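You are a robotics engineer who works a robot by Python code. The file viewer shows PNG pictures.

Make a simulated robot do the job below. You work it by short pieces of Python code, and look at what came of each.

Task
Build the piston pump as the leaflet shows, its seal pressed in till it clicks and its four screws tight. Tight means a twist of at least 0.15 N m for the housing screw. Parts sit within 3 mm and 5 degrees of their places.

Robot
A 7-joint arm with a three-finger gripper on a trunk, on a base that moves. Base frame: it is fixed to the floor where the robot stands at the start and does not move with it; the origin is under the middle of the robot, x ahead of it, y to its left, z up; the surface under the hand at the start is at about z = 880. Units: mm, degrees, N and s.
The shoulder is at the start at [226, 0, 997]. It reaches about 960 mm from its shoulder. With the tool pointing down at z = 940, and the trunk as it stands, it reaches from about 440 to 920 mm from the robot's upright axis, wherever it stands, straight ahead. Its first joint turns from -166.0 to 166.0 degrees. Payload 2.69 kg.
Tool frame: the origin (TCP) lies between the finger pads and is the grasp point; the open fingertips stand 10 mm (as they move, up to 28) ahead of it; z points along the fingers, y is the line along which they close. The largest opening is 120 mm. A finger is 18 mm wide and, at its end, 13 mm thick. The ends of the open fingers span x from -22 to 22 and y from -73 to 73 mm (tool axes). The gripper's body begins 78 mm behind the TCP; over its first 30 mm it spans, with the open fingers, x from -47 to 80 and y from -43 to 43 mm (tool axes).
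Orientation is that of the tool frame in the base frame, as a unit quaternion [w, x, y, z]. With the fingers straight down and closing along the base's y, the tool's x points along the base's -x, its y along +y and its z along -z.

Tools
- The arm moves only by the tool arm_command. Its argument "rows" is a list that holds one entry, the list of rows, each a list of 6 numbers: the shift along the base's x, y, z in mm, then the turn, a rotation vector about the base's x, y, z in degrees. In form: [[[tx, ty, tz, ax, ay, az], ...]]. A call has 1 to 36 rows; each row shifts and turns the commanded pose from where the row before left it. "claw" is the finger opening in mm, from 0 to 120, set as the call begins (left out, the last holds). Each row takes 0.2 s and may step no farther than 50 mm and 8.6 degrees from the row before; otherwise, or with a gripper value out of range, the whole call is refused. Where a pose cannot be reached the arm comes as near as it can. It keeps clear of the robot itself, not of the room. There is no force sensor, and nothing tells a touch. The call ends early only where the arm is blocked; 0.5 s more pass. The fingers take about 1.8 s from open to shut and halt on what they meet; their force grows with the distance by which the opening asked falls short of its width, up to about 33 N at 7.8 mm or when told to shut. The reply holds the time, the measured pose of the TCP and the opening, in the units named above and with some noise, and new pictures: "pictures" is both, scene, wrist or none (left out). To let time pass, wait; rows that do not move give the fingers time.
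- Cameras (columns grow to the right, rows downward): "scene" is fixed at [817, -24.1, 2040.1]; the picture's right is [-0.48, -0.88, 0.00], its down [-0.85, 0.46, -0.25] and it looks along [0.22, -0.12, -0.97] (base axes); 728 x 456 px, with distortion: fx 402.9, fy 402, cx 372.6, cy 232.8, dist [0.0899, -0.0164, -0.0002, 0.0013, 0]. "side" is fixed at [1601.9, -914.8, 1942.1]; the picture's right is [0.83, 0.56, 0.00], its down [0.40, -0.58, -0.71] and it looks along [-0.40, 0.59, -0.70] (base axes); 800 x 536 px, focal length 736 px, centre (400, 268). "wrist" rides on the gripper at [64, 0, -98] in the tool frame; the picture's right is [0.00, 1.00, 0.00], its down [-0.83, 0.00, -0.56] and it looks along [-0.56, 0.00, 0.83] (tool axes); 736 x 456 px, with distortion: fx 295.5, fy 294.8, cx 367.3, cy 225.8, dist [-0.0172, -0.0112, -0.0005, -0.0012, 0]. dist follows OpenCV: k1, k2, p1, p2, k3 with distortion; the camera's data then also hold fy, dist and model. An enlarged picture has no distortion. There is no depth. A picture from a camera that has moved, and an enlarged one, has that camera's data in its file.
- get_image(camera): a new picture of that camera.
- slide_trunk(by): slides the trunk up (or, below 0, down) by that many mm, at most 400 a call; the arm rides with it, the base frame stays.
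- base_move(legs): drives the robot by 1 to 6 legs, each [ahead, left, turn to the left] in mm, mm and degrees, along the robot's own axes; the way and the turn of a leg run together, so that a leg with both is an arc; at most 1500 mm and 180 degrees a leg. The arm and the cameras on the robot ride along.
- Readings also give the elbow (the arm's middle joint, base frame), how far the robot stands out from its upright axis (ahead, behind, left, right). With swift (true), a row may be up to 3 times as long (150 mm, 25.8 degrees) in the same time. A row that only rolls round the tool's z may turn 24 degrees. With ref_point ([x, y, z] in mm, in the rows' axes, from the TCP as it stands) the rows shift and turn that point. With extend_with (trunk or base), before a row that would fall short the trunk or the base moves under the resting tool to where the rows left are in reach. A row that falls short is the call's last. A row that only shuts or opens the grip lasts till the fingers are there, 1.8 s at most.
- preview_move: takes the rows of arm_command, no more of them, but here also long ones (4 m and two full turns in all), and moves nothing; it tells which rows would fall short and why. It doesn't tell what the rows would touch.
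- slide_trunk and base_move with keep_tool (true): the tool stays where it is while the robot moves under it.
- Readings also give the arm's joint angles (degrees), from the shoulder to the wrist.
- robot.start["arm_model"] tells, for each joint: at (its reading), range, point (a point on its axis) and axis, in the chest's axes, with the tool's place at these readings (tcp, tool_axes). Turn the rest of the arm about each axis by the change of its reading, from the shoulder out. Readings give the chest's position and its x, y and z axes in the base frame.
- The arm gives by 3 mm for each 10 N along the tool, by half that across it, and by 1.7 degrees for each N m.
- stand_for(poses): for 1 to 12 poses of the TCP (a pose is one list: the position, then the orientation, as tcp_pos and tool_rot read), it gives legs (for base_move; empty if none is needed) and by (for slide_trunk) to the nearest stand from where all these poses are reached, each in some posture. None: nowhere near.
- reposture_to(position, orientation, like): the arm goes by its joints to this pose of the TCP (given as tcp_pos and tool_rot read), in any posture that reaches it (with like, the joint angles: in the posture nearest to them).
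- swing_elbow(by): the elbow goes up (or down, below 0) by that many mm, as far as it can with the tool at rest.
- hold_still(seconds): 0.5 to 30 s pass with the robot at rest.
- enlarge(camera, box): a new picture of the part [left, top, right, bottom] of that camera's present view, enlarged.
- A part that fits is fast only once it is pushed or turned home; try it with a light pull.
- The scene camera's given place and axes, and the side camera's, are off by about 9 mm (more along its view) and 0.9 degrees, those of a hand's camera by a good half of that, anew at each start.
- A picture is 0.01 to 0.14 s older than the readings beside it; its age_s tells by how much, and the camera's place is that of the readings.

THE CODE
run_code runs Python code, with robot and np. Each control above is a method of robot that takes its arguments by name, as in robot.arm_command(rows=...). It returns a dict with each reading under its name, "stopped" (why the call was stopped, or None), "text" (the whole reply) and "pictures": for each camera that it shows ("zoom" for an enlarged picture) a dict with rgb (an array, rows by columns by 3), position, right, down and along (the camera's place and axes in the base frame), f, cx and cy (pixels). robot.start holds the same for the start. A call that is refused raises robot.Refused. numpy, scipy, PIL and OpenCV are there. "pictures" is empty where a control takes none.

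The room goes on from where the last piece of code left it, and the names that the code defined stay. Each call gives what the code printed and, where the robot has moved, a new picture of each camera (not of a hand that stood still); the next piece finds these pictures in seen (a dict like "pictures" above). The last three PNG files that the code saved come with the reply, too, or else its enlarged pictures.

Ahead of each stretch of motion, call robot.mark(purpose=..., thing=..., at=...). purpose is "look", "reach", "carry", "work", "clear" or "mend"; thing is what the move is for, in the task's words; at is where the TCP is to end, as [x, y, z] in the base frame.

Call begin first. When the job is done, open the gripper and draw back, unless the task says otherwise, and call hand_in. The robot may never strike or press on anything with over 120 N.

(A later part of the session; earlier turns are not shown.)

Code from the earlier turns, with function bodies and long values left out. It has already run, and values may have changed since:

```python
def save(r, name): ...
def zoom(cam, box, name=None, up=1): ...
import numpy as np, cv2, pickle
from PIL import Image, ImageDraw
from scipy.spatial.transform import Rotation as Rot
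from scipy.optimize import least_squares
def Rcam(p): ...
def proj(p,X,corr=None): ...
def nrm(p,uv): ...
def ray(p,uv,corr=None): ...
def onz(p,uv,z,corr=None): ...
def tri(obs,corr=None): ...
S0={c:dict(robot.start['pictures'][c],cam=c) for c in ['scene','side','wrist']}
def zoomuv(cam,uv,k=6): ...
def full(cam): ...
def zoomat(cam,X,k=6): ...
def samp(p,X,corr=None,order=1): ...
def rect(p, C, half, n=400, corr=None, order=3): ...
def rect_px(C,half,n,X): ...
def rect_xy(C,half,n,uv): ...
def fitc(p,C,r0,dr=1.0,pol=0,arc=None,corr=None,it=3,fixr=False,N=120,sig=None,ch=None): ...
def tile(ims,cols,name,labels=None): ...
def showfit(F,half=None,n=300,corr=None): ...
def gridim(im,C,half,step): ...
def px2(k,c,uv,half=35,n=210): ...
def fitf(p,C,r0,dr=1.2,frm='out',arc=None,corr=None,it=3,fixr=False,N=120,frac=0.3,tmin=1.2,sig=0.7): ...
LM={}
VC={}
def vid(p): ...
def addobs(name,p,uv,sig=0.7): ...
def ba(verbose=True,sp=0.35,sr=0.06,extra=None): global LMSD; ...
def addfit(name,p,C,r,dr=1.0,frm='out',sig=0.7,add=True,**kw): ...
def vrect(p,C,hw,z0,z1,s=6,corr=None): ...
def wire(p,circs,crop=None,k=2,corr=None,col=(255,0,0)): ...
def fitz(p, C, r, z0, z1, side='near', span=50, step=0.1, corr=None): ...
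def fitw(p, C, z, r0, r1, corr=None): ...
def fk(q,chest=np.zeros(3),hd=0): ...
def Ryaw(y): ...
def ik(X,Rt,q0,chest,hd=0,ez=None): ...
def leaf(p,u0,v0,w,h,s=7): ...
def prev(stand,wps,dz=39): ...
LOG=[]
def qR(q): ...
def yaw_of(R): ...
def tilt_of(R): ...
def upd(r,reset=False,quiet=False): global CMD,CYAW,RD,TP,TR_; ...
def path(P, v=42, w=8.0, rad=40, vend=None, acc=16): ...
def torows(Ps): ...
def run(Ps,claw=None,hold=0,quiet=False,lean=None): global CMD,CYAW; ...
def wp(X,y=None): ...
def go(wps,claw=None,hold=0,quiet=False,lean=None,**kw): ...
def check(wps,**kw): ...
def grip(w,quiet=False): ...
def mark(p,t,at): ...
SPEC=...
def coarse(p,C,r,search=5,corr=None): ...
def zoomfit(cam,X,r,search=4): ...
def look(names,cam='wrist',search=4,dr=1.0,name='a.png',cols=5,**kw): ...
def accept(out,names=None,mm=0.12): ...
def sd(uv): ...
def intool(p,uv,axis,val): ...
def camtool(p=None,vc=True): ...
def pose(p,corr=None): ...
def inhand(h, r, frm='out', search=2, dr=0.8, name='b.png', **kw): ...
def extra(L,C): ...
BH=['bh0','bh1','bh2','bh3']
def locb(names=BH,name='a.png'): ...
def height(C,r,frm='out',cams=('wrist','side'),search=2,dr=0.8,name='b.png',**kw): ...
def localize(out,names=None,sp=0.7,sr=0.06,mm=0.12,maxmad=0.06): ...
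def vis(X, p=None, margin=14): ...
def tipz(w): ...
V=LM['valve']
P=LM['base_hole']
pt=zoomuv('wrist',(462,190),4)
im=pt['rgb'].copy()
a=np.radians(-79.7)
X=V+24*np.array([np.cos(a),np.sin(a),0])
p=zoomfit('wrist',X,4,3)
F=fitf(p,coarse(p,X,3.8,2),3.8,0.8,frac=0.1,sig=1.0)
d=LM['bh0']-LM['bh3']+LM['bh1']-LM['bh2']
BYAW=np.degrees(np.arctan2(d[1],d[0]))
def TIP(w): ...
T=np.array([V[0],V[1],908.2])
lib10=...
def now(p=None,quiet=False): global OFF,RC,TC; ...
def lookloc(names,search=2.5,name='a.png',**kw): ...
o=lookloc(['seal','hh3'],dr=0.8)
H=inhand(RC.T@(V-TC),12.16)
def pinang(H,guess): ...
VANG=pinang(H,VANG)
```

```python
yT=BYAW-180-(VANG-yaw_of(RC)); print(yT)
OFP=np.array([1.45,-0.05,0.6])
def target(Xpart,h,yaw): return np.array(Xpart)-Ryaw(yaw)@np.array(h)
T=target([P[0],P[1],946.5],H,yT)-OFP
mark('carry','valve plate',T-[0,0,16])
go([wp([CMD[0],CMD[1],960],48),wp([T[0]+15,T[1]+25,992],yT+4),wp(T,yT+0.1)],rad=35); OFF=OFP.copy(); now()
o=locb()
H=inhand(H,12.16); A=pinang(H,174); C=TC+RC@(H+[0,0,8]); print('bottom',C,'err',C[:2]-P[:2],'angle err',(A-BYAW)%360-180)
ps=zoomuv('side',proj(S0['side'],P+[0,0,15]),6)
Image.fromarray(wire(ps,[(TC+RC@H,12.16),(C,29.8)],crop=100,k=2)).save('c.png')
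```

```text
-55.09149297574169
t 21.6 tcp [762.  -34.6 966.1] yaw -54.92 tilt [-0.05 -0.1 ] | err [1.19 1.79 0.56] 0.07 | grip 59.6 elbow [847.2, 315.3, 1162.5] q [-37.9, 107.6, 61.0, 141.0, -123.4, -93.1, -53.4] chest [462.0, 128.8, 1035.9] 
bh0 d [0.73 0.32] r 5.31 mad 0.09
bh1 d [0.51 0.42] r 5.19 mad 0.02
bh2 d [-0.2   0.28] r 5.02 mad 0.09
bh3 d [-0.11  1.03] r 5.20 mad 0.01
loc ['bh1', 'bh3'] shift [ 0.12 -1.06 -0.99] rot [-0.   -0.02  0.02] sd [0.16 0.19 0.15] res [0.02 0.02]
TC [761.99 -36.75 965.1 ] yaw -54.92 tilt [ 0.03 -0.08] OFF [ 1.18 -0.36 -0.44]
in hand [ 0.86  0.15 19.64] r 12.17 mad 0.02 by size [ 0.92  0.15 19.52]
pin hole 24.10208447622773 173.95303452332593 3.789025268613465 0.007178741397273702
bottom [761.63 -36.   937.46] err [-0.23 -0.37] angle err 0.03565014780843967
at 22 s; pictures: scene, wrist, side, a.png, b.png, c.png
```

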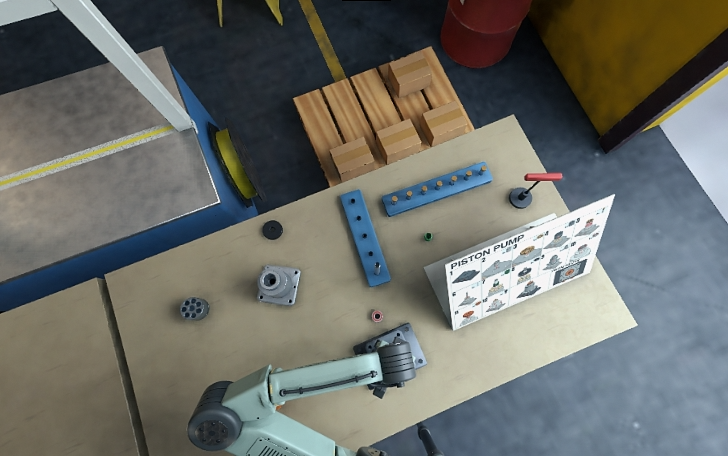

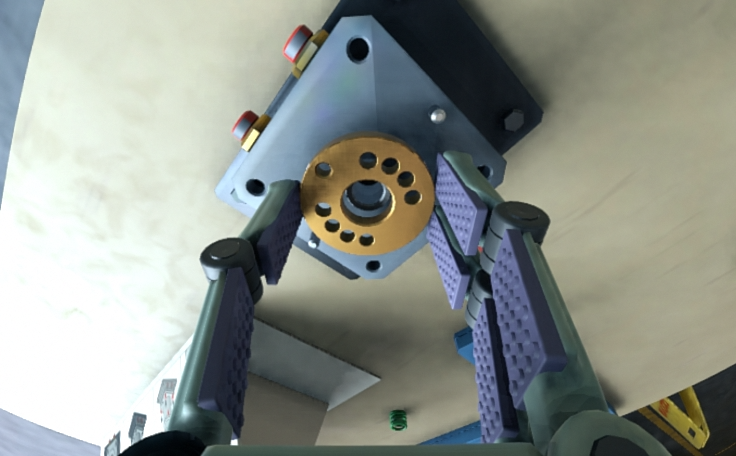

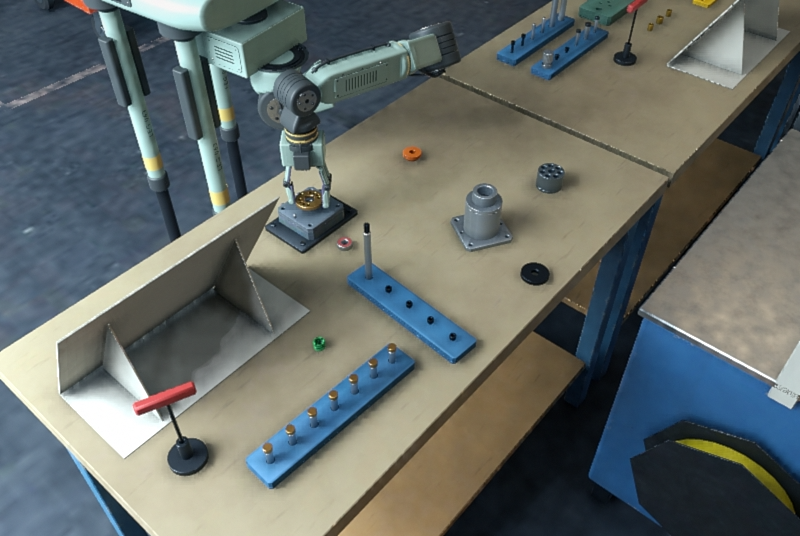

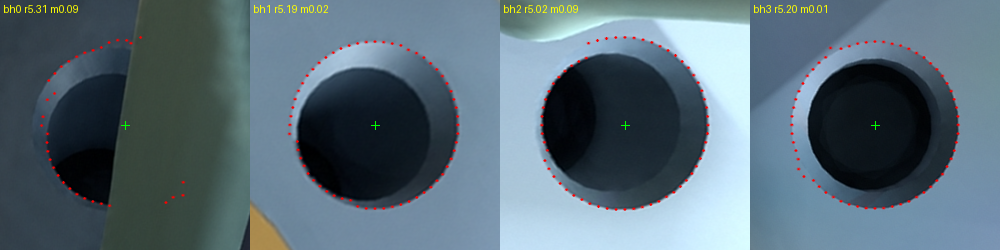

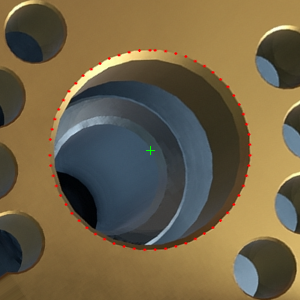

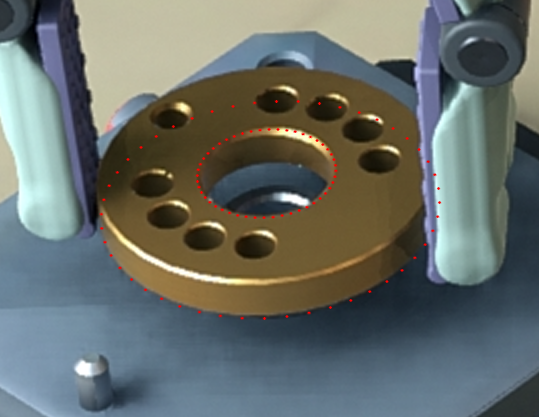

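```python
e=(P[:2]-C[:2])*0.8
go([wp([CMD[0]+e[0],CMD[1]+e[1],CMD[2]-3]),wp([CMD[0]+e[0],CMD[1]+e[1],CMD[2]-16.2])],v=4,rad=1); now()
def locb(names=BH,name='a.png'):
    p=full('wrist'); o=look([n for n in names if vis(LM[n],p)],search=1.8,dr=0.6,frac=0.05,tmin=0.3,sig=1.5,name=name)
    for n,F in o.items():
        if F['mad']>0.04:
            G=fitf(F['p'],F['C'],SPEC[n][0],0.45,fixr=True,frac=0.03,tmin=0.2,sig=2.0); G2=fitf(F['p'],G['C'],SPEC[n][0],0.3,frac=0.03,tmin=0.2,sig=2.0)
            if G2['mad']<0.04: o[n]=G2
    localize(o,mm=0.07); return o
o=locb()
H=inhand(H,12.16); A=pinang(H,174); C=TC+RC@(H+[0,0,8]); print('bottom',C,'err',C[:2]-P[:2],'angle err',(A-BYAW)%360-180)
```

```text
t 22.8 tcp [762.2 -35.5 950. ] yaw -54.92 tilt [-0.11 -0.2 ] | err [1.2  0.6  0.66] 0.07 | grip 59.6 elbow [847.4, 313.9, 1157.0] q [-37.8, 106.6, 63.5, 142.3, -121.0, -91.8, -53.7] chest [461.8, 129.1, 1036.0] 
bh0 d [-1.63 -0.8 ] r 5.53 mad 0.13
bh1 d [-0.85  0.69] r 5.14 mad 0.01
bh2 d [-0.78  0.63] r 5.01 mad 0.08
bh3 d [-0.65  0.6 ] r 5.16 mad 0.01
loc ['bh1', 'bh2', 'bh3'] shift [ 0.66 -0.56  0.22] rot [-0.    0.01 -0.03] sd [0.14 0.16 0.12] res [0.02 0.03 0.01]
TC [762.86 -36.68 949.65] yaw -54.94 tilt [-0.18 -0.16] OFF [ 1.86 -0.58  0.31]
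in hand [ 0.52  0.55 19.64] r 12.62 mad 0.09 by size [ 2.89  0.5  15.48]
pin hole 24.561872208164868 174.2923819157945 3.7885422001578677 0.01041085732473368
bottom [762.93 -36.02 922.01] err [ 1.06 -0.39] angle err 0.3749975402770076
at 23 s; pictures: scene, wrist, side, a.png, b.png
```

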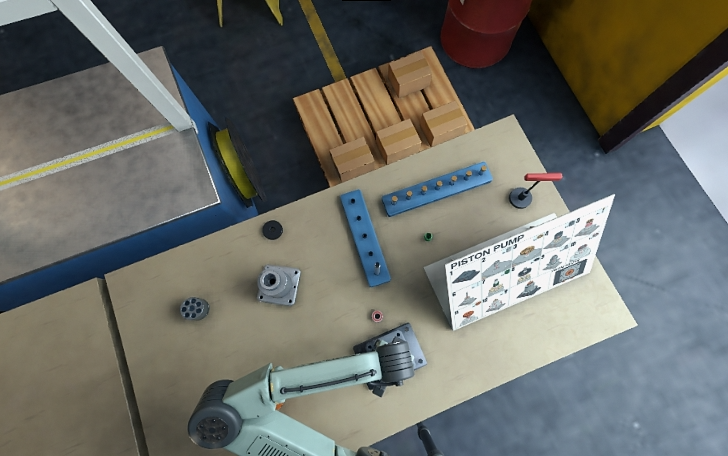

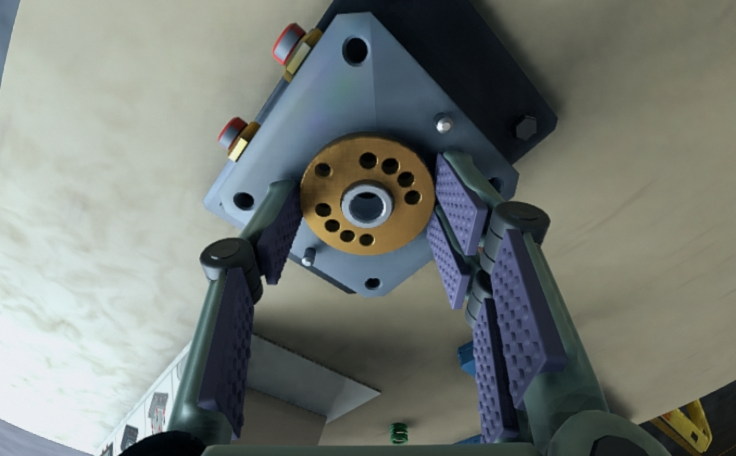

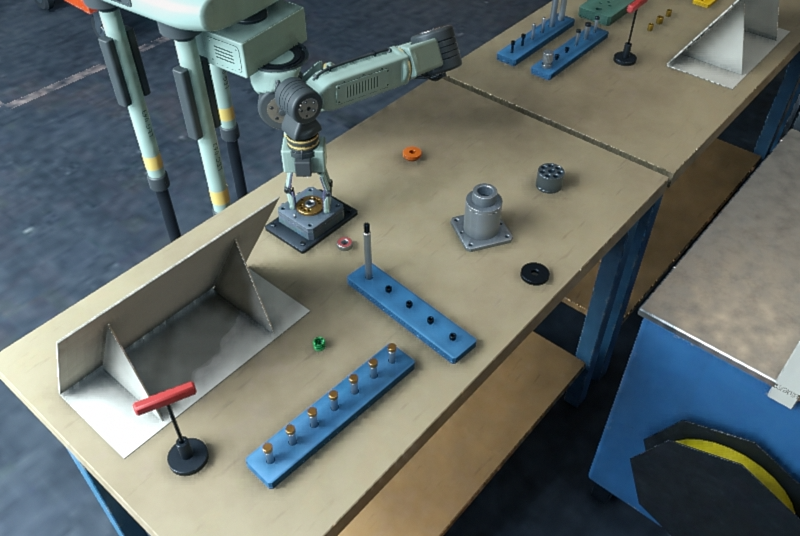

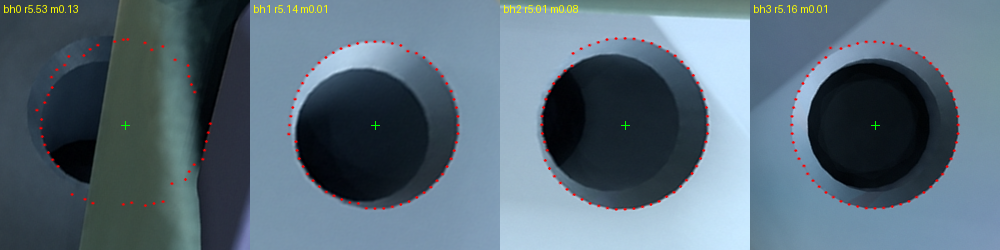

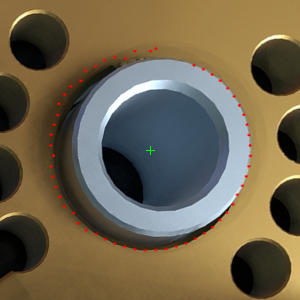

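```python
mark('clear','valve plate',CMD+[0,0,40])
grip(68,quiet=True); now(); o=locb(name=None)
a=np.radians(173.9); X=height(np.array([P[0]+24*np.cos(a),P[1]+24*np.sin(a),930.]),3.8,frac=0.1); print(X-P)
Bq=LM['barrel']; print(Bq)
mark('reach','barrel',[Bq[0],Bq[1],926])
go([wp([CMD[0],CMD[1],1005]),wp([930,200,1005],-45),wp([Bq[0]-1.2,Bq[1]-0.5,1000],-35),wp([Bq[0]-1.2,Bq[1]-0.5,968],-35)],claw=78,rad=[35,80,30]); now()
o=lookloc(['barrel','hh3','hh2','swash','hh1'],dr=0.8)
```

```text
bh0 d [-1.57  0.07] r 5.37 mad 0.14
bh1 d [-0.08  0.12] r 5.18 mad 0.02
bh2 d [-0.69  0.06] r 5.03 mad 0.04
bh3 d [-0.46  0.64] r 5.20 mad 0.01
loc ['bh1', 'bh2', 'bh3'] shift [ 0.46 -0.68 -0.8 ] rot [-0.02  0.03 -0.  ] sd [0.14 0.16 0.12] res [0.05 0.09 0.05]
TC [763.01 -36.93 948.52] yaw -54.92 tilt [-0.09 -0.08] OFF [ 2.01 -0.83 -0.82]
centre [738.49 -33.3  930.11] miss [0.02 0.02] r [np.float64(3.77), np.float64(3.72)] mad [0.01, 0.1]
[-23.38   2.33   7.99]
[1129.65  368.89  922.26]
t 27.3 tcp [1128.8  368.9  968.4] yaw -35.02 tilt [-0.11  0.03] | err [0.35 0.51 0.4 ] -0.02 | grip 78.1 elbow [777.7, 406.1, 1124.2] q [-57.3, 103.7, 82.9, 67.3, -100.2, -101.8, 23.4] chest [461.5, 128.4, 1035.7] 
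barrel d [ 0.87 -0.88] r 8.21 mad 0.01
hh3 d [ 1.09 -0.51] r 5.15 mad 0.02
hh2 d [ 1.17 -0.34] r 5.11 mad 0.01
swash d [2.76 1.9 ] r 8.52 mad 0.16
hh1 d [-2.4   1.92] r 4.80 mad 0.03
loc ['barrel', 'hh3', 'hh2'] shift [-0.95  0.96  0.37] rot [ 0.02 -0.02  0.  ] sd [0.17 0.19 0.29] res [0.03 0.03 0.01]
TC [1128.82  368.8   967.8 ] yaw -35.03 tilt [-0.12 -0.04] OFF [ 0.37  0.41 -0.2 ]
at 27 s; pictures: scene, wrist, side, b.png, a.png
```

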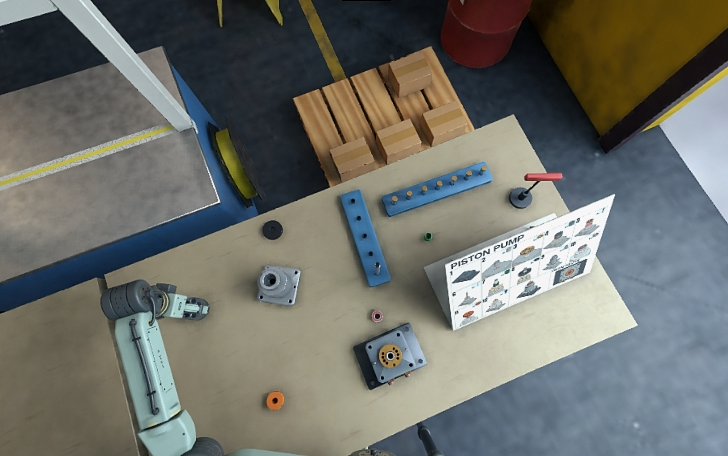

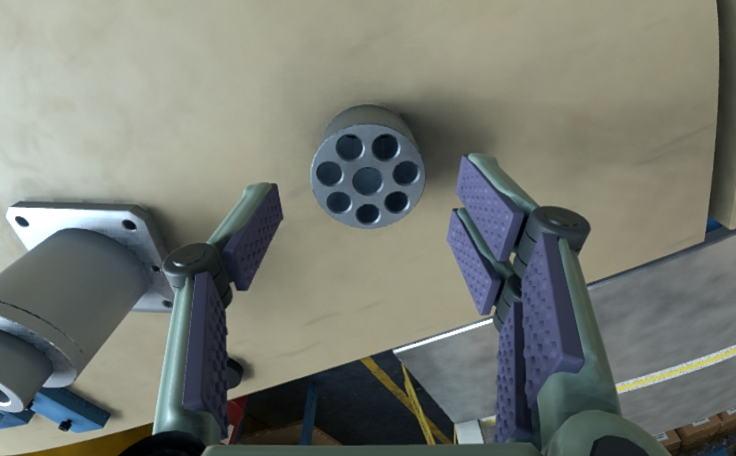

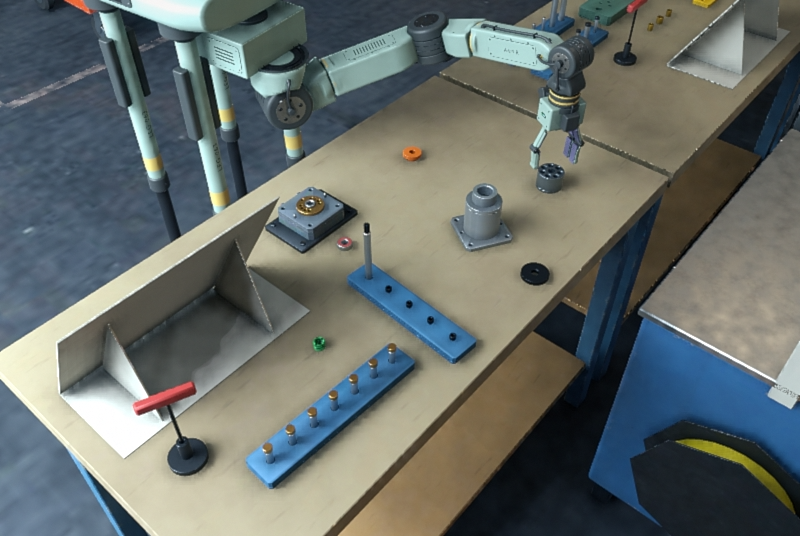

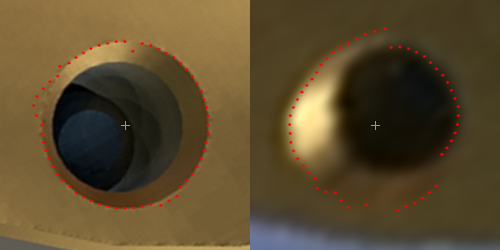

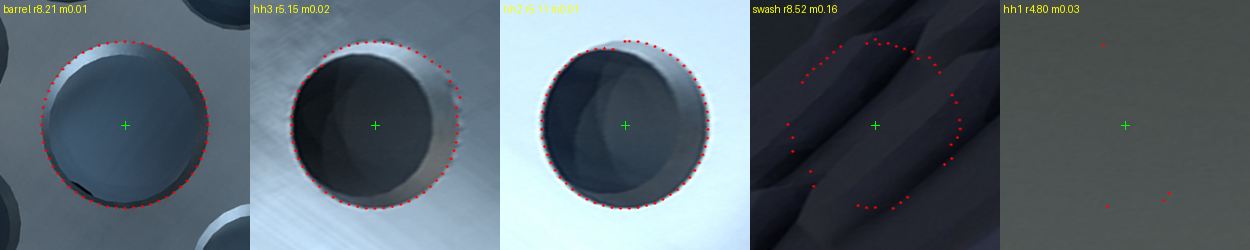

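```python
def bores(C,a0,R=20.4,rb=7.1,ks=range(7),cam='wrist',name='b.png',search=1.5):
    p=zoomfit(cam,C,30,2); out={};ims=[];lab=[]
    for k in ks:
        a=np.radians(a0+k*360/7); X=C+R*np.array([np.cos(a),np.sin(a),0])
        try: F=fitf(p,coarse(p,X,rb,search) if search else X,rb,0.6,frac=0.08,tmin=0.5,sig=1.0)
        except Exception as e: continue
        ims.append(showfit(F,n=170)); lab.append('%d r%.2f m%.2f'%(k,F['r'],F['mad']))
        if F['mad']<0.06 and abs(F['r']-rb)<0.25: out[k]=F
    if name: tile(ims,7,name,lab)
    return out
def fitring(out,C,a0,R=None):
    f=lambda x:np.concatenate([F['C'][:2]-x[:2]-(R or x[3])*np.array([np.cos(np.radians(x[2]+k*360/7)),np.sin(np.radians(x[2]+k*360/7))]) for k,F in out.items()])
    s=least_squares(f,[C[0],C[1],a0,20.4]); print('ring',s.x,'res',abs(s.fun).max(),'r',np.mean([F['r'] for F in out.values()]),list(out)); return s.x
ob=bores(Bq,-85.2); x=fitring(ob,Bq,-85.2); BA0=x[2]
T=np.array([Bq[0],Bq[1],926.]); go([wp(T-OFF)],v=25,quiet=True); grip(53); now()
o=lookloc(['hh3','hh2','hh1'],dr=0.8)
H=inhand(RC.T@(Bq-TC),8.22,name=None); C=TC+RC@H
ob=bores(C,BA0); x=fitring(ob,C,BA0); BA0=x[2]
```

```text
ring [1129.67  368.86  -86.07   19.97] res 0.013296441293359607 r 7.028812610295341 [0, 1, 2, 3, 4, 5, 6]
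t 30.2 tcp [1129.7  368.2  928.3] yaw -35.02 tilt [0. 0.] | err [ 0.41 -0.27  2.1 ] -0.02 | grip 59.6 elbow [774.3, 412.4, 1107.8] q [-58.4, 101.0, 85.2, 70.4, -98.8, -98.1, 22.2] chest [461.5, 128.4, 1036.0] 
hh3 d [0.19 0.89] r 5.14 mad 0.01
hh1 d [ 3.14 -2.38] r 8.50 mad 0.08
loc ['hh3'] shift [-0.16 -0.23  0.35] rot [-0.01 -0.01 -0.  ] sd [0.53 0.26 0.55] res [0.01]
TC [1129.39  368.51  927.19] yaw -34.99 tilt [ 0.1 -0.1] OFF [0.1  0.04 0.99]
in hand [0.16 0.13 4.93] r 8.22 mad 0.01 by size [0.19 0.13 4.88]
ring [1129.37  368.71  -86.09   19.96] res 0.051004862582840316 r 7.0069932681820735 [0, 1, 2, 3, 4, 5, 6]
at 30 s; pictures: scene, wrist, side, a.png, b.png
```

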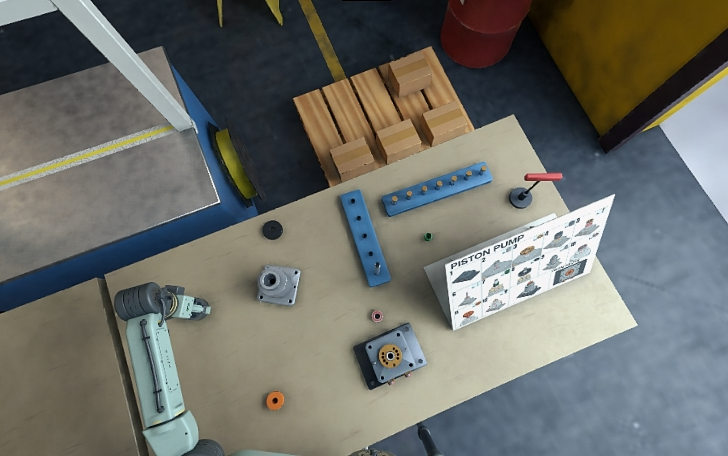

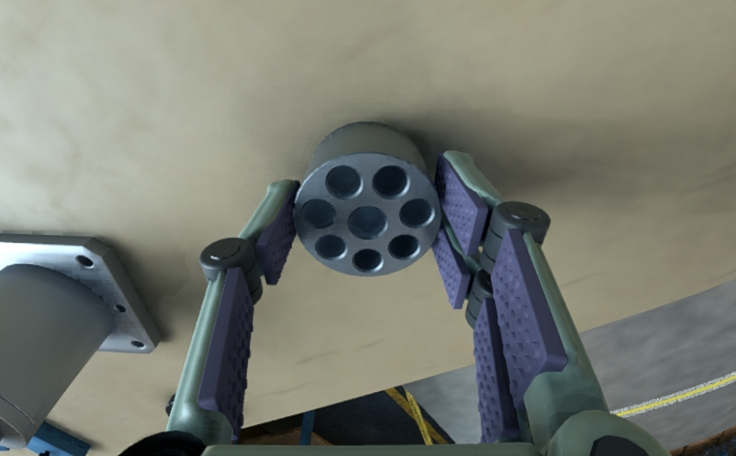

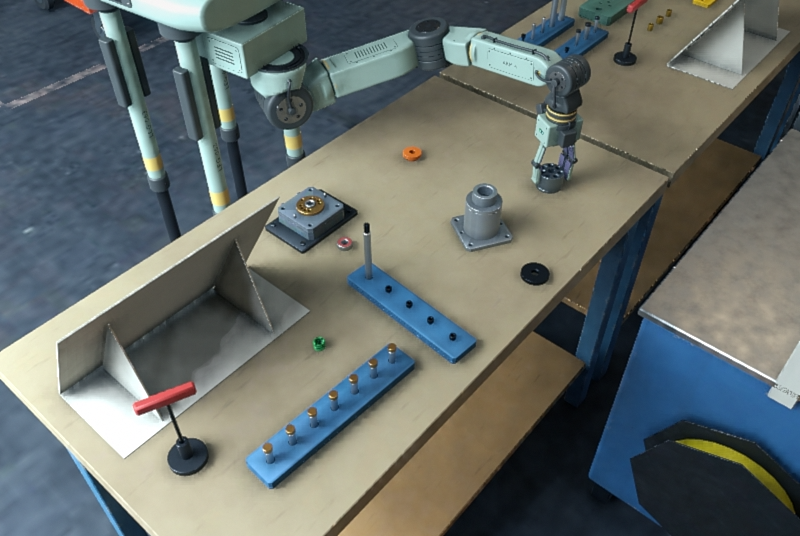

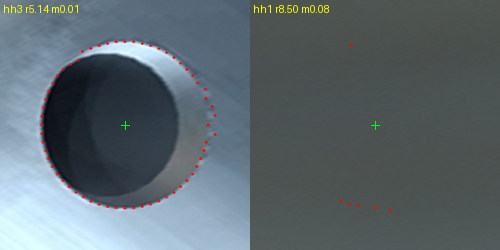

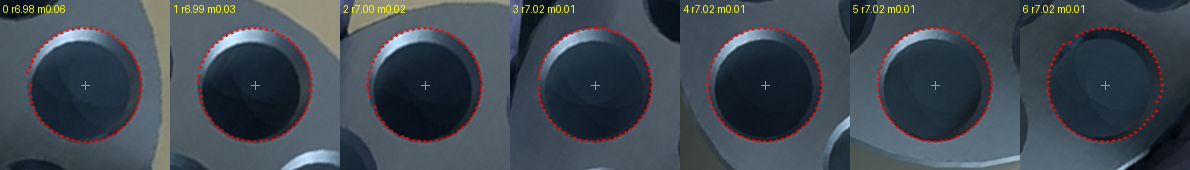

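```python
yT=yaw_of(RC)+(BYAW-90-BA0); print(yT)
OFP=np.array([1.35,-0.3,-0.2])
T=target([P[0],P[1],980.5],H,yT)-OFP
mark('carry','barrel',T-[0,0,8])
go([wp([CMD[0],CMD[1],1000]),wp([930,200,1015],-40),wp([T[0],T[1],1015],yT),wp(T,yT)],rad=[35,80,25]); OFF=OFP.copy(); now()
o=locb()
H=inhand(H,8.22,name=None); C=TC+RC@(H+[0,0,42.2]); print('bottom',C,'err',C[:2]-P[:2])
ps=zoomuv('side',proj(S0['side'],P+[0,0,30]),6)
Image.fromarray(wire(ps,[(TC+RC@H,8.22),(C,29.8)],crop=100,k=2)).save('c.png')
```

```text
-44.979277281107954
t 34.3 tcp [760.8 -33.7 987.3] yaw -44.67 tilt [ 0.06 -0.15] | err [0.26 1.83 1.67] 0.31 | grip 59.6 elbow [831.3, 321.5, 1181.5] q [-39.8, 111.2, 58.0, 139.1, -127.5, -92.8, -61.4] chest [461.1, 129.2, 1034.5] 
bh0 d [0.75 1.4 ] r 5.30 mad 0.12
bh1 d [-1.71 -1.46] r 5.57 mad 0.08
bh2 d [0.11 0.93] r 5.14 mad 0.01
bh3 d [0.18 0.47] r 5.14 mad 0.01
loc ['bh2', 'bh3'] shift [-0.19 -0.44  0.77] rot [-0.01  0.   -0.04] sd [0.18 0.19 0.2 ] res [0.04 0.03]
TC [761.29 -35.48 986.9 ] yaw -44.78 tilt [ 0.2  -0.17] OFF [0.75 0.06 1.27]
in hand [0.07 0.14 4.94] r 8.23 mad 0.01 by size [0.13 0.14 4.84]
bottom [761.51 -35.47 939.77] err [-0.36  0.16]
at 34 s; pictures: scene, wrist, side, a.png, c.png
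```

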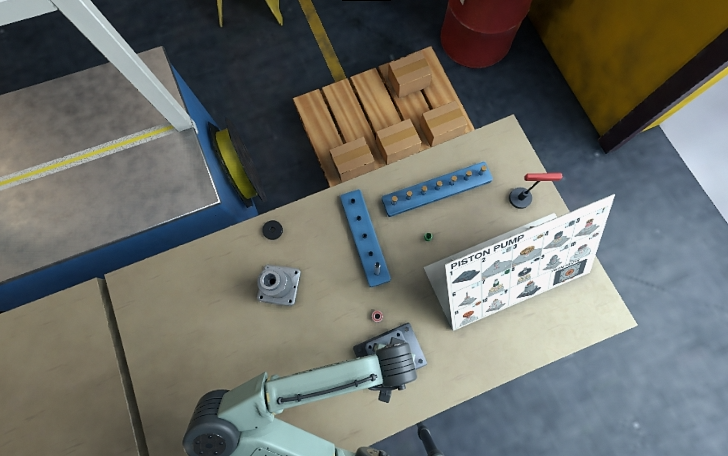

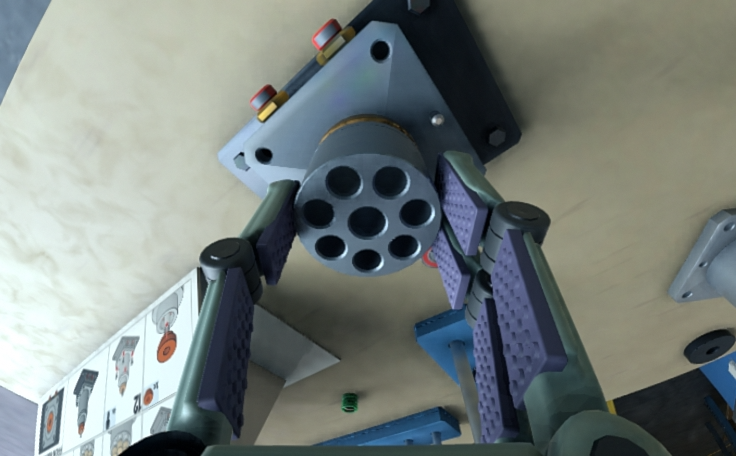

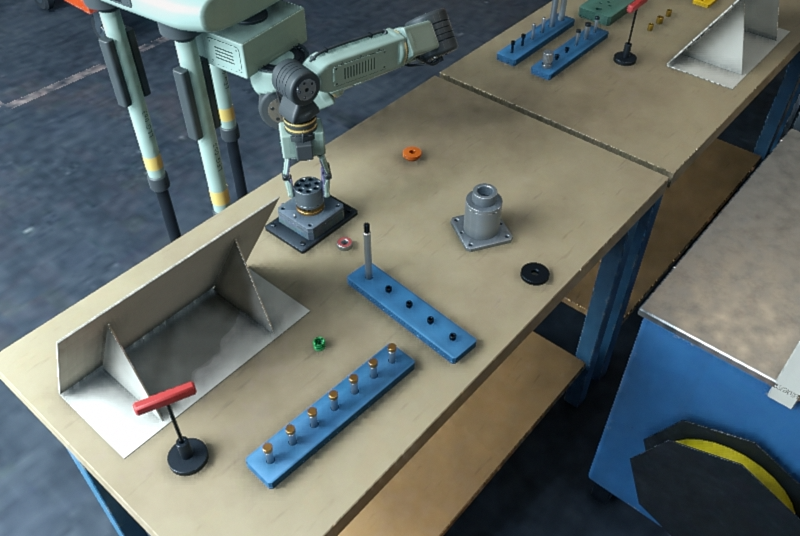

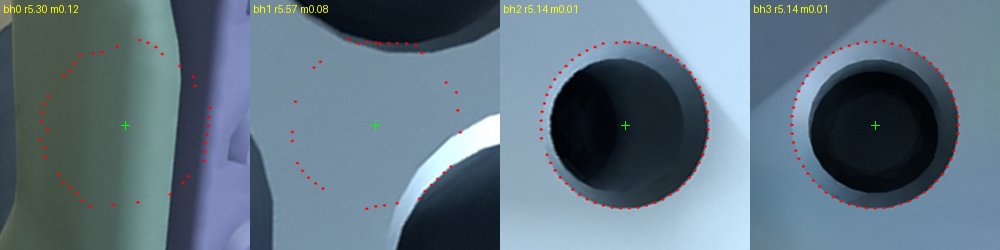

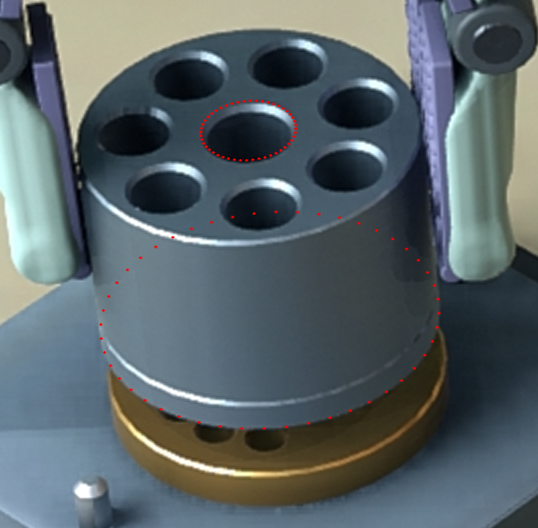

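```python
go([wp([CMD[0]+0.1,CMD[1]-0.1,CMD[2]-10.4],CYAW-0.2)],v=3.5); now()
o=locb(['bh2','bh3'],name=None)
H=inhand(H,8.22,name=None); C=TC+RC@(H+[0,0,42.2]); print('bottom',C,'err',C[:2]-P[:2])
X=height(TC+RC@H,8.22); print(X-P)
ps=zoomuv('side',proj(S0['side'],P+[0,0,30]),6)
Image.fromarray(wire(ps,[(X,8.22),(C,29.8)],crop=100,k=2)).save('c.png')
```

```text
t 35.0 tcp [760.1 -33.9 977.8] yaw -45.28 tilt [0.04 0.11] | err [-0.54  1.73  2.57] -0.10 | grip 59.6 elbow [835.1, 320.3, 1180.1] q [-39.6, 110.6, 59.4, 140.0, -126.2, -92.1, -61.2] chest [461.0, 129.2, 1034.5] 
bh2 d [-0.72  0.61] r 5.15 mad 0.01
bh3 d [-0.62  0.45] r 5.15 mad 0.01
loc ['bh2', 'bh3'] shift [ 0.6  -0.43  0.25] rot [-0.02  0.02 -0.03] sd [0.17 0.19 0.19] res [0.04 0.03]
TC [761.84 -35.26 977.32] yaw -45.32 tilt [ 0.02 -0.16] OFF [1.2  0.37 2.08]
in hand [0.05 0.13 4.94] r 8.22 mad 0.01 by size [0.04 0.13 4.94]
bottom [761.92 -35.27 930.18] err [0.05 0.36]
centre [762.   -35.31 972.11] miss [0.04 0.04] r [np.float64(8.22), np.float64(8.22)] mad [0.01, 0.05]
[ 0.14  0.32 49.99]
at 35 s; pictures: scene, wrist, side, b.png, c.png
```

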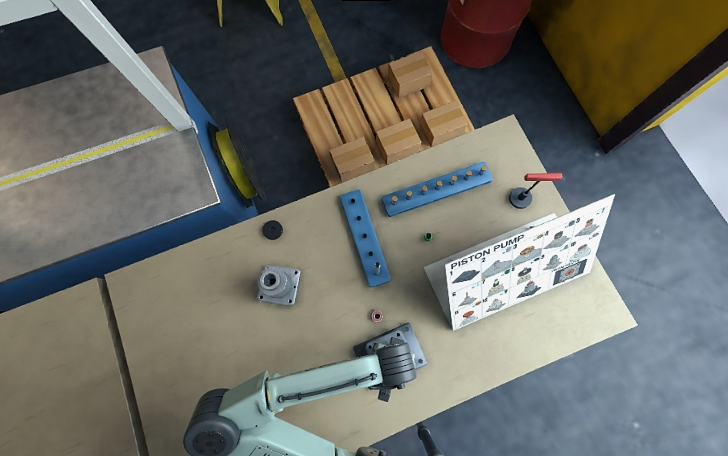

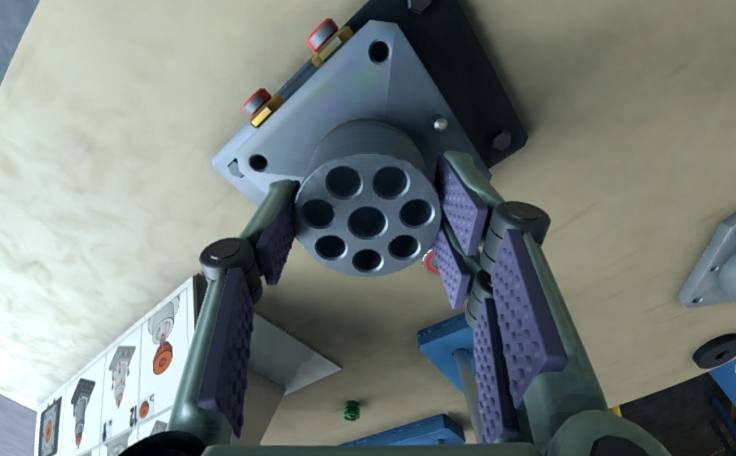

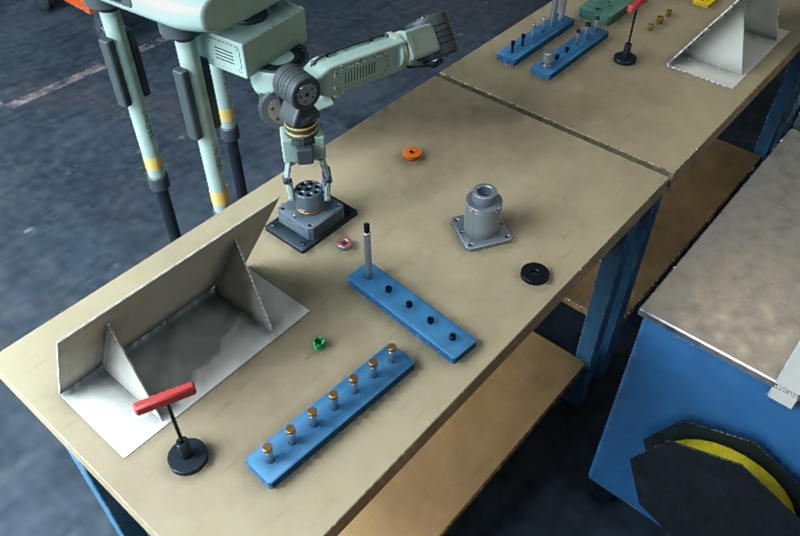

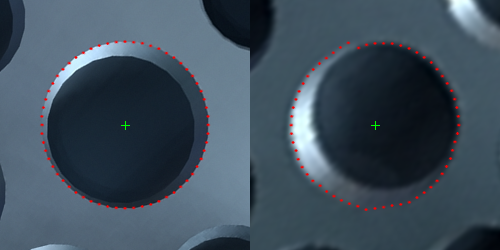

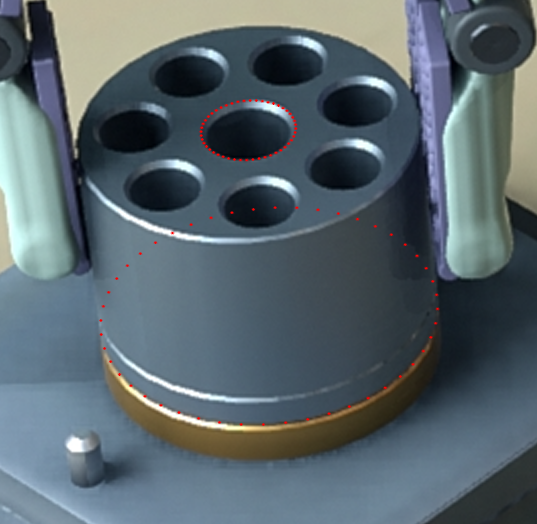

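```python
mark('clear','barrel',CMD+[0,0,50])
grip(70,quiet=True); now(); o=locb(['bh2','bh3'],name=None)
BT=height(TC+RC@H,8.22,name=None); ob=bores(BT,BYAW-90,R=20,rb=7.03); x=fitring(ob,BT,BYAW-90); BA0=x[2]
TL,TR=LM['leafTL'].copy(),LM['leafTR'].copy(); dn=np.array([-148.3,13.2,-264.2])
uu,vv=np.meshgrid(np.linspace(0,1,85),np.linspace(0,1,30)); LP=(TL+uu[...,None]*(TR-TL)+vv[...,None]*dn).reshape(-1,3)
def segd(A,B,Q=None):
    Q=LP if Q is None else Q; d=B-A; t=np.clip((Q-A)@d/(d@d),0,1); return np.linalg.norm(Q-A-t[:,None]*d,axis=1).min()
def clear(S,E,W): return min(segd(S,E)-45,segd(E,E+1e-3)-62,segd(E,W)-42,segd(W,W-[0,0,110])-50)
def elbow(S,W,phi):
    d=W-S; L=np.linalg.norm(d); u=d/L; r=np.sqrt(max(361.7**2-L*L/4,0)); l=np.cross([0,0,1],u); l/=np.linalg.norm(l); up=np.cross(u,l)
    return (S+W)/2+r*(np.cos(np.radians(phi))*l+np.sin(np.radians(phi))*up)
def swivel(S,E,W):
    d=W-S; u=d/np.linalg.norm(d); l=np.cross([0,0,1],u); l/=np.linalg.norm(l); up=np.cross(u,l); e=E-(S+W)/2; return np.degrees(np.arctan2(e@up,e@l))
for Lg in LOG[::2]:
    p_,R_,Pj,A_=fk(Lg['joint angles'],Lg['chest position']); print(Lg['tcp_pos'],round(swivel(Pj[1],Pj[3],Pj[5]),1),Lg['joint angles'])
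print(TL,TR)
for Sxy in [(535,-170),(560,-130),(580,-100)]:
    S=np.array([*Sxy,1035.]); print(Sxy)
    for n in ['pist0','pist2','pist3','pist4','pist5','pist6']:
        W=np.array([*LM[n][:2],957+235.]); print(' ',n,int(np.linalg.norm(W-S)),[(ph,int(elbow(S,W,ph)[2]),int(clear(S,elbow(S,W,ph),W))) for ph in (0,10,20,30,45,60,90)])
```

```text
bh2 d [-0.24 -0.07] r 5.19 mad 0.01
bh3 d [-0.37  0.36] r 5.18 mad 0.01
loc ['bh2', 'bh3'] shift [ 0.35 -0.35 -0.68] rot [-0.   -0.02  0.05] sd [0.17 0.18 0.19] res [0.05 0.05]
TC [761.81 -35.22 976.29] yaw -45.22 tilt [ 0.06 -0.19] OFF [1.17 0.41 1.05]
centre [762.   -35.28 972.07] miss [0.06 0.06] r [np.float64(8.31), np.float64(8.22)] mad [0.01, 0.06]
ring [762.08 -35.22 -96.33  20.03] res 0.029313394269077975 r 7.028934071246149 [0, 1, 2, 3, 4, 5, 6]
[576.0, 251.6, 998.7] -2.4 [-91.3, 105.3, 65.0, 105.5, -112.5, -108.8, -21.4]
[908.8, 381.7, 1038.2] -2.4 [-91.2, 105.3, 65.0, 105.4, -112.6, -108.9, -21.4]
[919.2, 75.6, 917.9] 11.5 [-58.7, 107.9, 78.1, 127.7, -111.3, -88.1, -45.3]
[761.3, -35.4, 968.1] 12.4 [-39.7, 110.7, 60.9, 140.6, -125.0, -90.7, -60.2]
[761.1, -34.8, 950.5] 12.7 [-39.5, 110.0, 63.7, 142.3, -122.4, -89.1, -60.9]
[912.3, 248.0, 910.0] 5.8 [-84.0, 102.4, 77.4, 126.9, -107.2, -92.6, -96.1]
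[762.0, -34.6, 966.1] 8.9 [-37.9, 107.6, 61.0, 141.0, -123.4, -93.1, -53.4]
[761.4, -35.9, 948.3] 8.8 [-37.9, 106.6, 63.6, 142.4, -120.8, -91.7, -53.8]
[1129.1, 370.7, 927.0] 2.5 [-58.4, 101.0, 85.2, 70.1, -98.8, -98.2, 22.4]
[760.8, -33.7, 987.3] 11.9 [-39.8, 111.2, 58.0, 139.1, -127.5, -92.8, -61.4]
[760.1, -34.4, 976.7] 11.7 [-39.6, 110.5, 59.5, 140.1, -126.0, -92.0, -61.2]
[ 882.99 -235.34 1144.68] [ 837.71 -653.19 1144.62]
(535, -170)
  pist0 623 [(0, 1113, 98), (10, 1144, 96), (20, 1174, 93), (30, 1202, 90), (45, 1238, 85), (60, 1267, 80), (90, 1290, 72)]
  pist2 629 [(0, 1113, 53), (10, 1143, 49), (20, 1172, 48), (30, 1199, 48), (45, 1235, 51), (60, 1263, 58), (90, 1286, 68)]
  pist3 636 [(0, 1113, 31), (10, 1142, 27), (20, 1170, 26), (30, 1196, 29), (45, 1231, 39), (60, 1257, 54), (90, 1279, 64)]
  pist4 647 [(0, 1113, 10), (10, 1140, 3), (20, 1166, 3), (30, 1191, 11), (45, 1224, 31), (60, 1248, 48), (90, 1269, 58)]
  pist5 661 [(0, 1113, -23), (10, 1138, -27), (20, 1162, -23), (30, 1184, -10), (45, 1213, 17), (60, 1236, 40), (90, 1255, 49)]
  pist6 678 [(0, 1113, -48), (10, 1134, -59), (20, 1155, -44), (30, 1174, -24), (45, 1199, 4), (60, 1219, 27), (90, 1235, 36)]
(560, -130)
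  pist0 607 [(0, 1113, 122), (10, 1146, 119), (20, 1178, 116), (30, 1208, 113), (45, 1247, 106), (60, 1278, 99), (90, 1303, 83)]
  pist2 619 [(0, 1113, 77), (10, 1144, 74), (20, 1175, 72), (30, 1203, 70), (45, 1241, 69), (60, 1270, 70), (90, 1294, 74)]
  pist3 630 [(0, 1113, 56), (10, 1143, 52), (20, 1172, 49), (30, 1199, 49), (45, 1235, 53), (60, 1262, 61), (90, 1285, 69)]
  pist4 644 [(0, 1113, 34), (10, 1141, 28), (20, 1168, 26), (30, 1193, 28), (45, 1226, 38), (60, 1251, 53), (90, 1273, 62)]
  pist5 661 [(0, 1113, 0), (10, 1138, -7), (20, 1162, -9), (30, 1184, -3), (45, 1214, 14), (60, 1236, 38), (90, 1255, 51)]
  pist6 681 [(0, 1113, -35), (10, 1134, -47), (20, 1154, -52), (30, 1172, -33), (45, 1197, -5), (60, 1216, 19), (90, 1232, 35)]
(580, -100)
  pist0 595 [(0, 1113, 138), (10, 1147, 136), (20, 1181, 133), (30, 1212, 129), (45, 1253, 121), (60, 1284, 112), (90, 1311, 91)]
  pist2 612 [(0, 1113, 95), (10, 1145, 92), (20, 1177, 89), (30, 1206, 86), (45, 1244, 82), (60, 1274, 80), (90, 1299, 79)]
  pist3 626 [(0, 1113, 74), (10, 1143, 70), (20, 1173, 67), (30, 1201, 65), (45, 1237, 65), (60, 1265, 68), (90, 1288, 73)]
  pist4 642 [(0, 1113, 51), (10, 1141, 46), (20, 1168, 43), (30, 1193, 42), (45, 1227, 47), (60, 1252, 56), (90, 1274, 64)]
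  pist5 662 [(0, 1113, 15), (10, 1138, 8), (20, 1161, 4), (30, 1184, 5), (45, 1213, 17), (60, 1235, 34), (90, 1254, 52)]
  pist6 684 [(0, 1113, -22), (10, 1133, -35), (20, 1152, -42), (30, 1170, -34), (45, 1194, -11), (60, 1212, 10), (90, 1227, 32)]
at 36 s; pictures: scene, wrist, side, b.png
```

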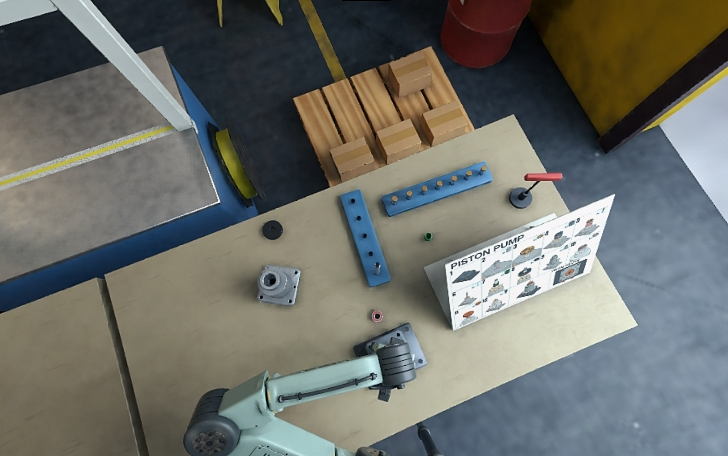

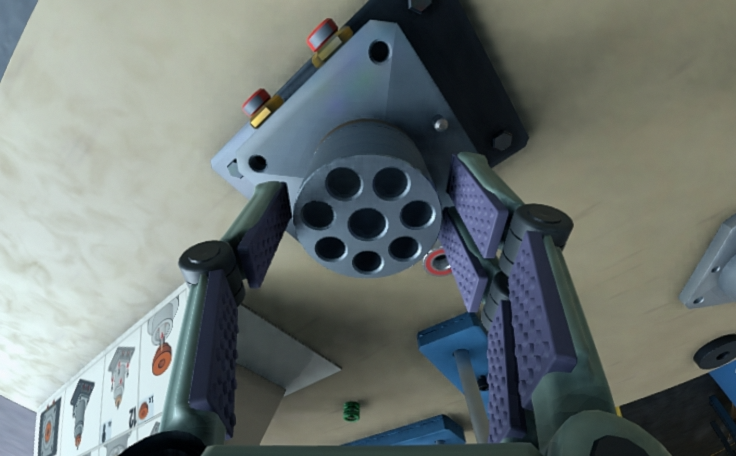

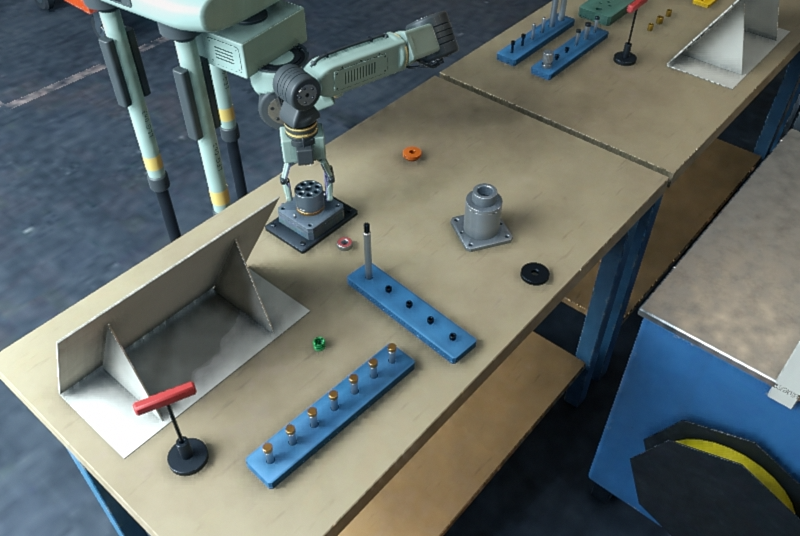

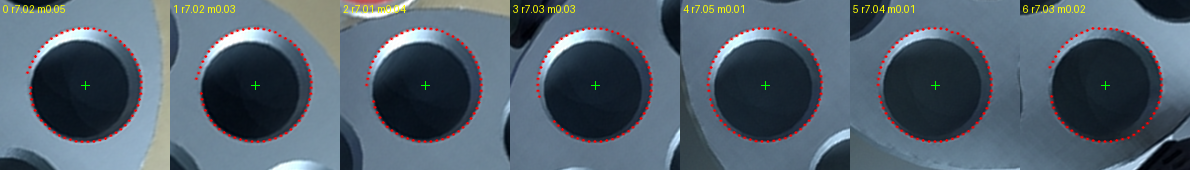

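```python
def cur_stand():
    L=[l for l in LOG[LOG_STAND:]]; c=np.mean([l['chest position'] for l in L],0); h=np.degrees(np.mean([np.arctan2(l['chest axes'][0][1],l['chest axes'][0][0]) for l in L]))
    return c,h
LOG_STAND=2
c0,h0=cur_stand(); print(c0,h0); S0xy=c0[:2]+100*np.array([np.cos(np.radians(h0)),np.sin(np.radians(h0))]); print(S0xy)
def prev2(Sxy,hd,wps,pre=()):
    c0,h0=cur_stand(); S0xy=c0[:2]+100*np.array([np.cos(np.radians(h0)),np.sin(np.radians(h0))])
    Rm=Rot.from_euler('z',h0-hd,degrees=True).as_matrix()[:2,:2]; cur=CMD.copy(); y=CYAW; rows=[]
    W=list(pre)+[[*(S0xy+Rm@(np.array(X[:2],float)-Sxy)),X[2],X[3]+h0-hd] for X in wps]
    for X in W:
        T=np.array(X[:3],float); rows.append([*map(float,T-cur),0,0,float(X[3]-y)]); cur=T; y=X[3]
    print(Sxy,hd,robot.preview_move(rows=[rows])['text'][:330])
for Sxy,hd in [((570,-115),0),((570,-115),10),((560,-130),15),((550,-120),10)]:
    prev2(np.array(Sxy),hd,[(850,0,1040,-46),(742,-36,1040,-46),(742,-36,1010,-46),(762,-16,1010,-46),(850,0,1050,-46),(1131,-259,1000,-80),(1086,-531,1000,-80),(1086,-531,958,-80),(1000,-100,1110,-46),(762,-36,1110,-46),(762,-36,1000,-46)])
```

```text
[ 461.55  128.79 1034.95] 0.2991415614734036
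[561.55 129.31]
[ 570 -115] 0 every row is in reach
[ 570 -115] 10 every row is in reach
[ 560 -130] 15 every row is in reach
[ 550 -120] 10 every row is in reach
at 36 s; pictures: scene, wrist, side
```

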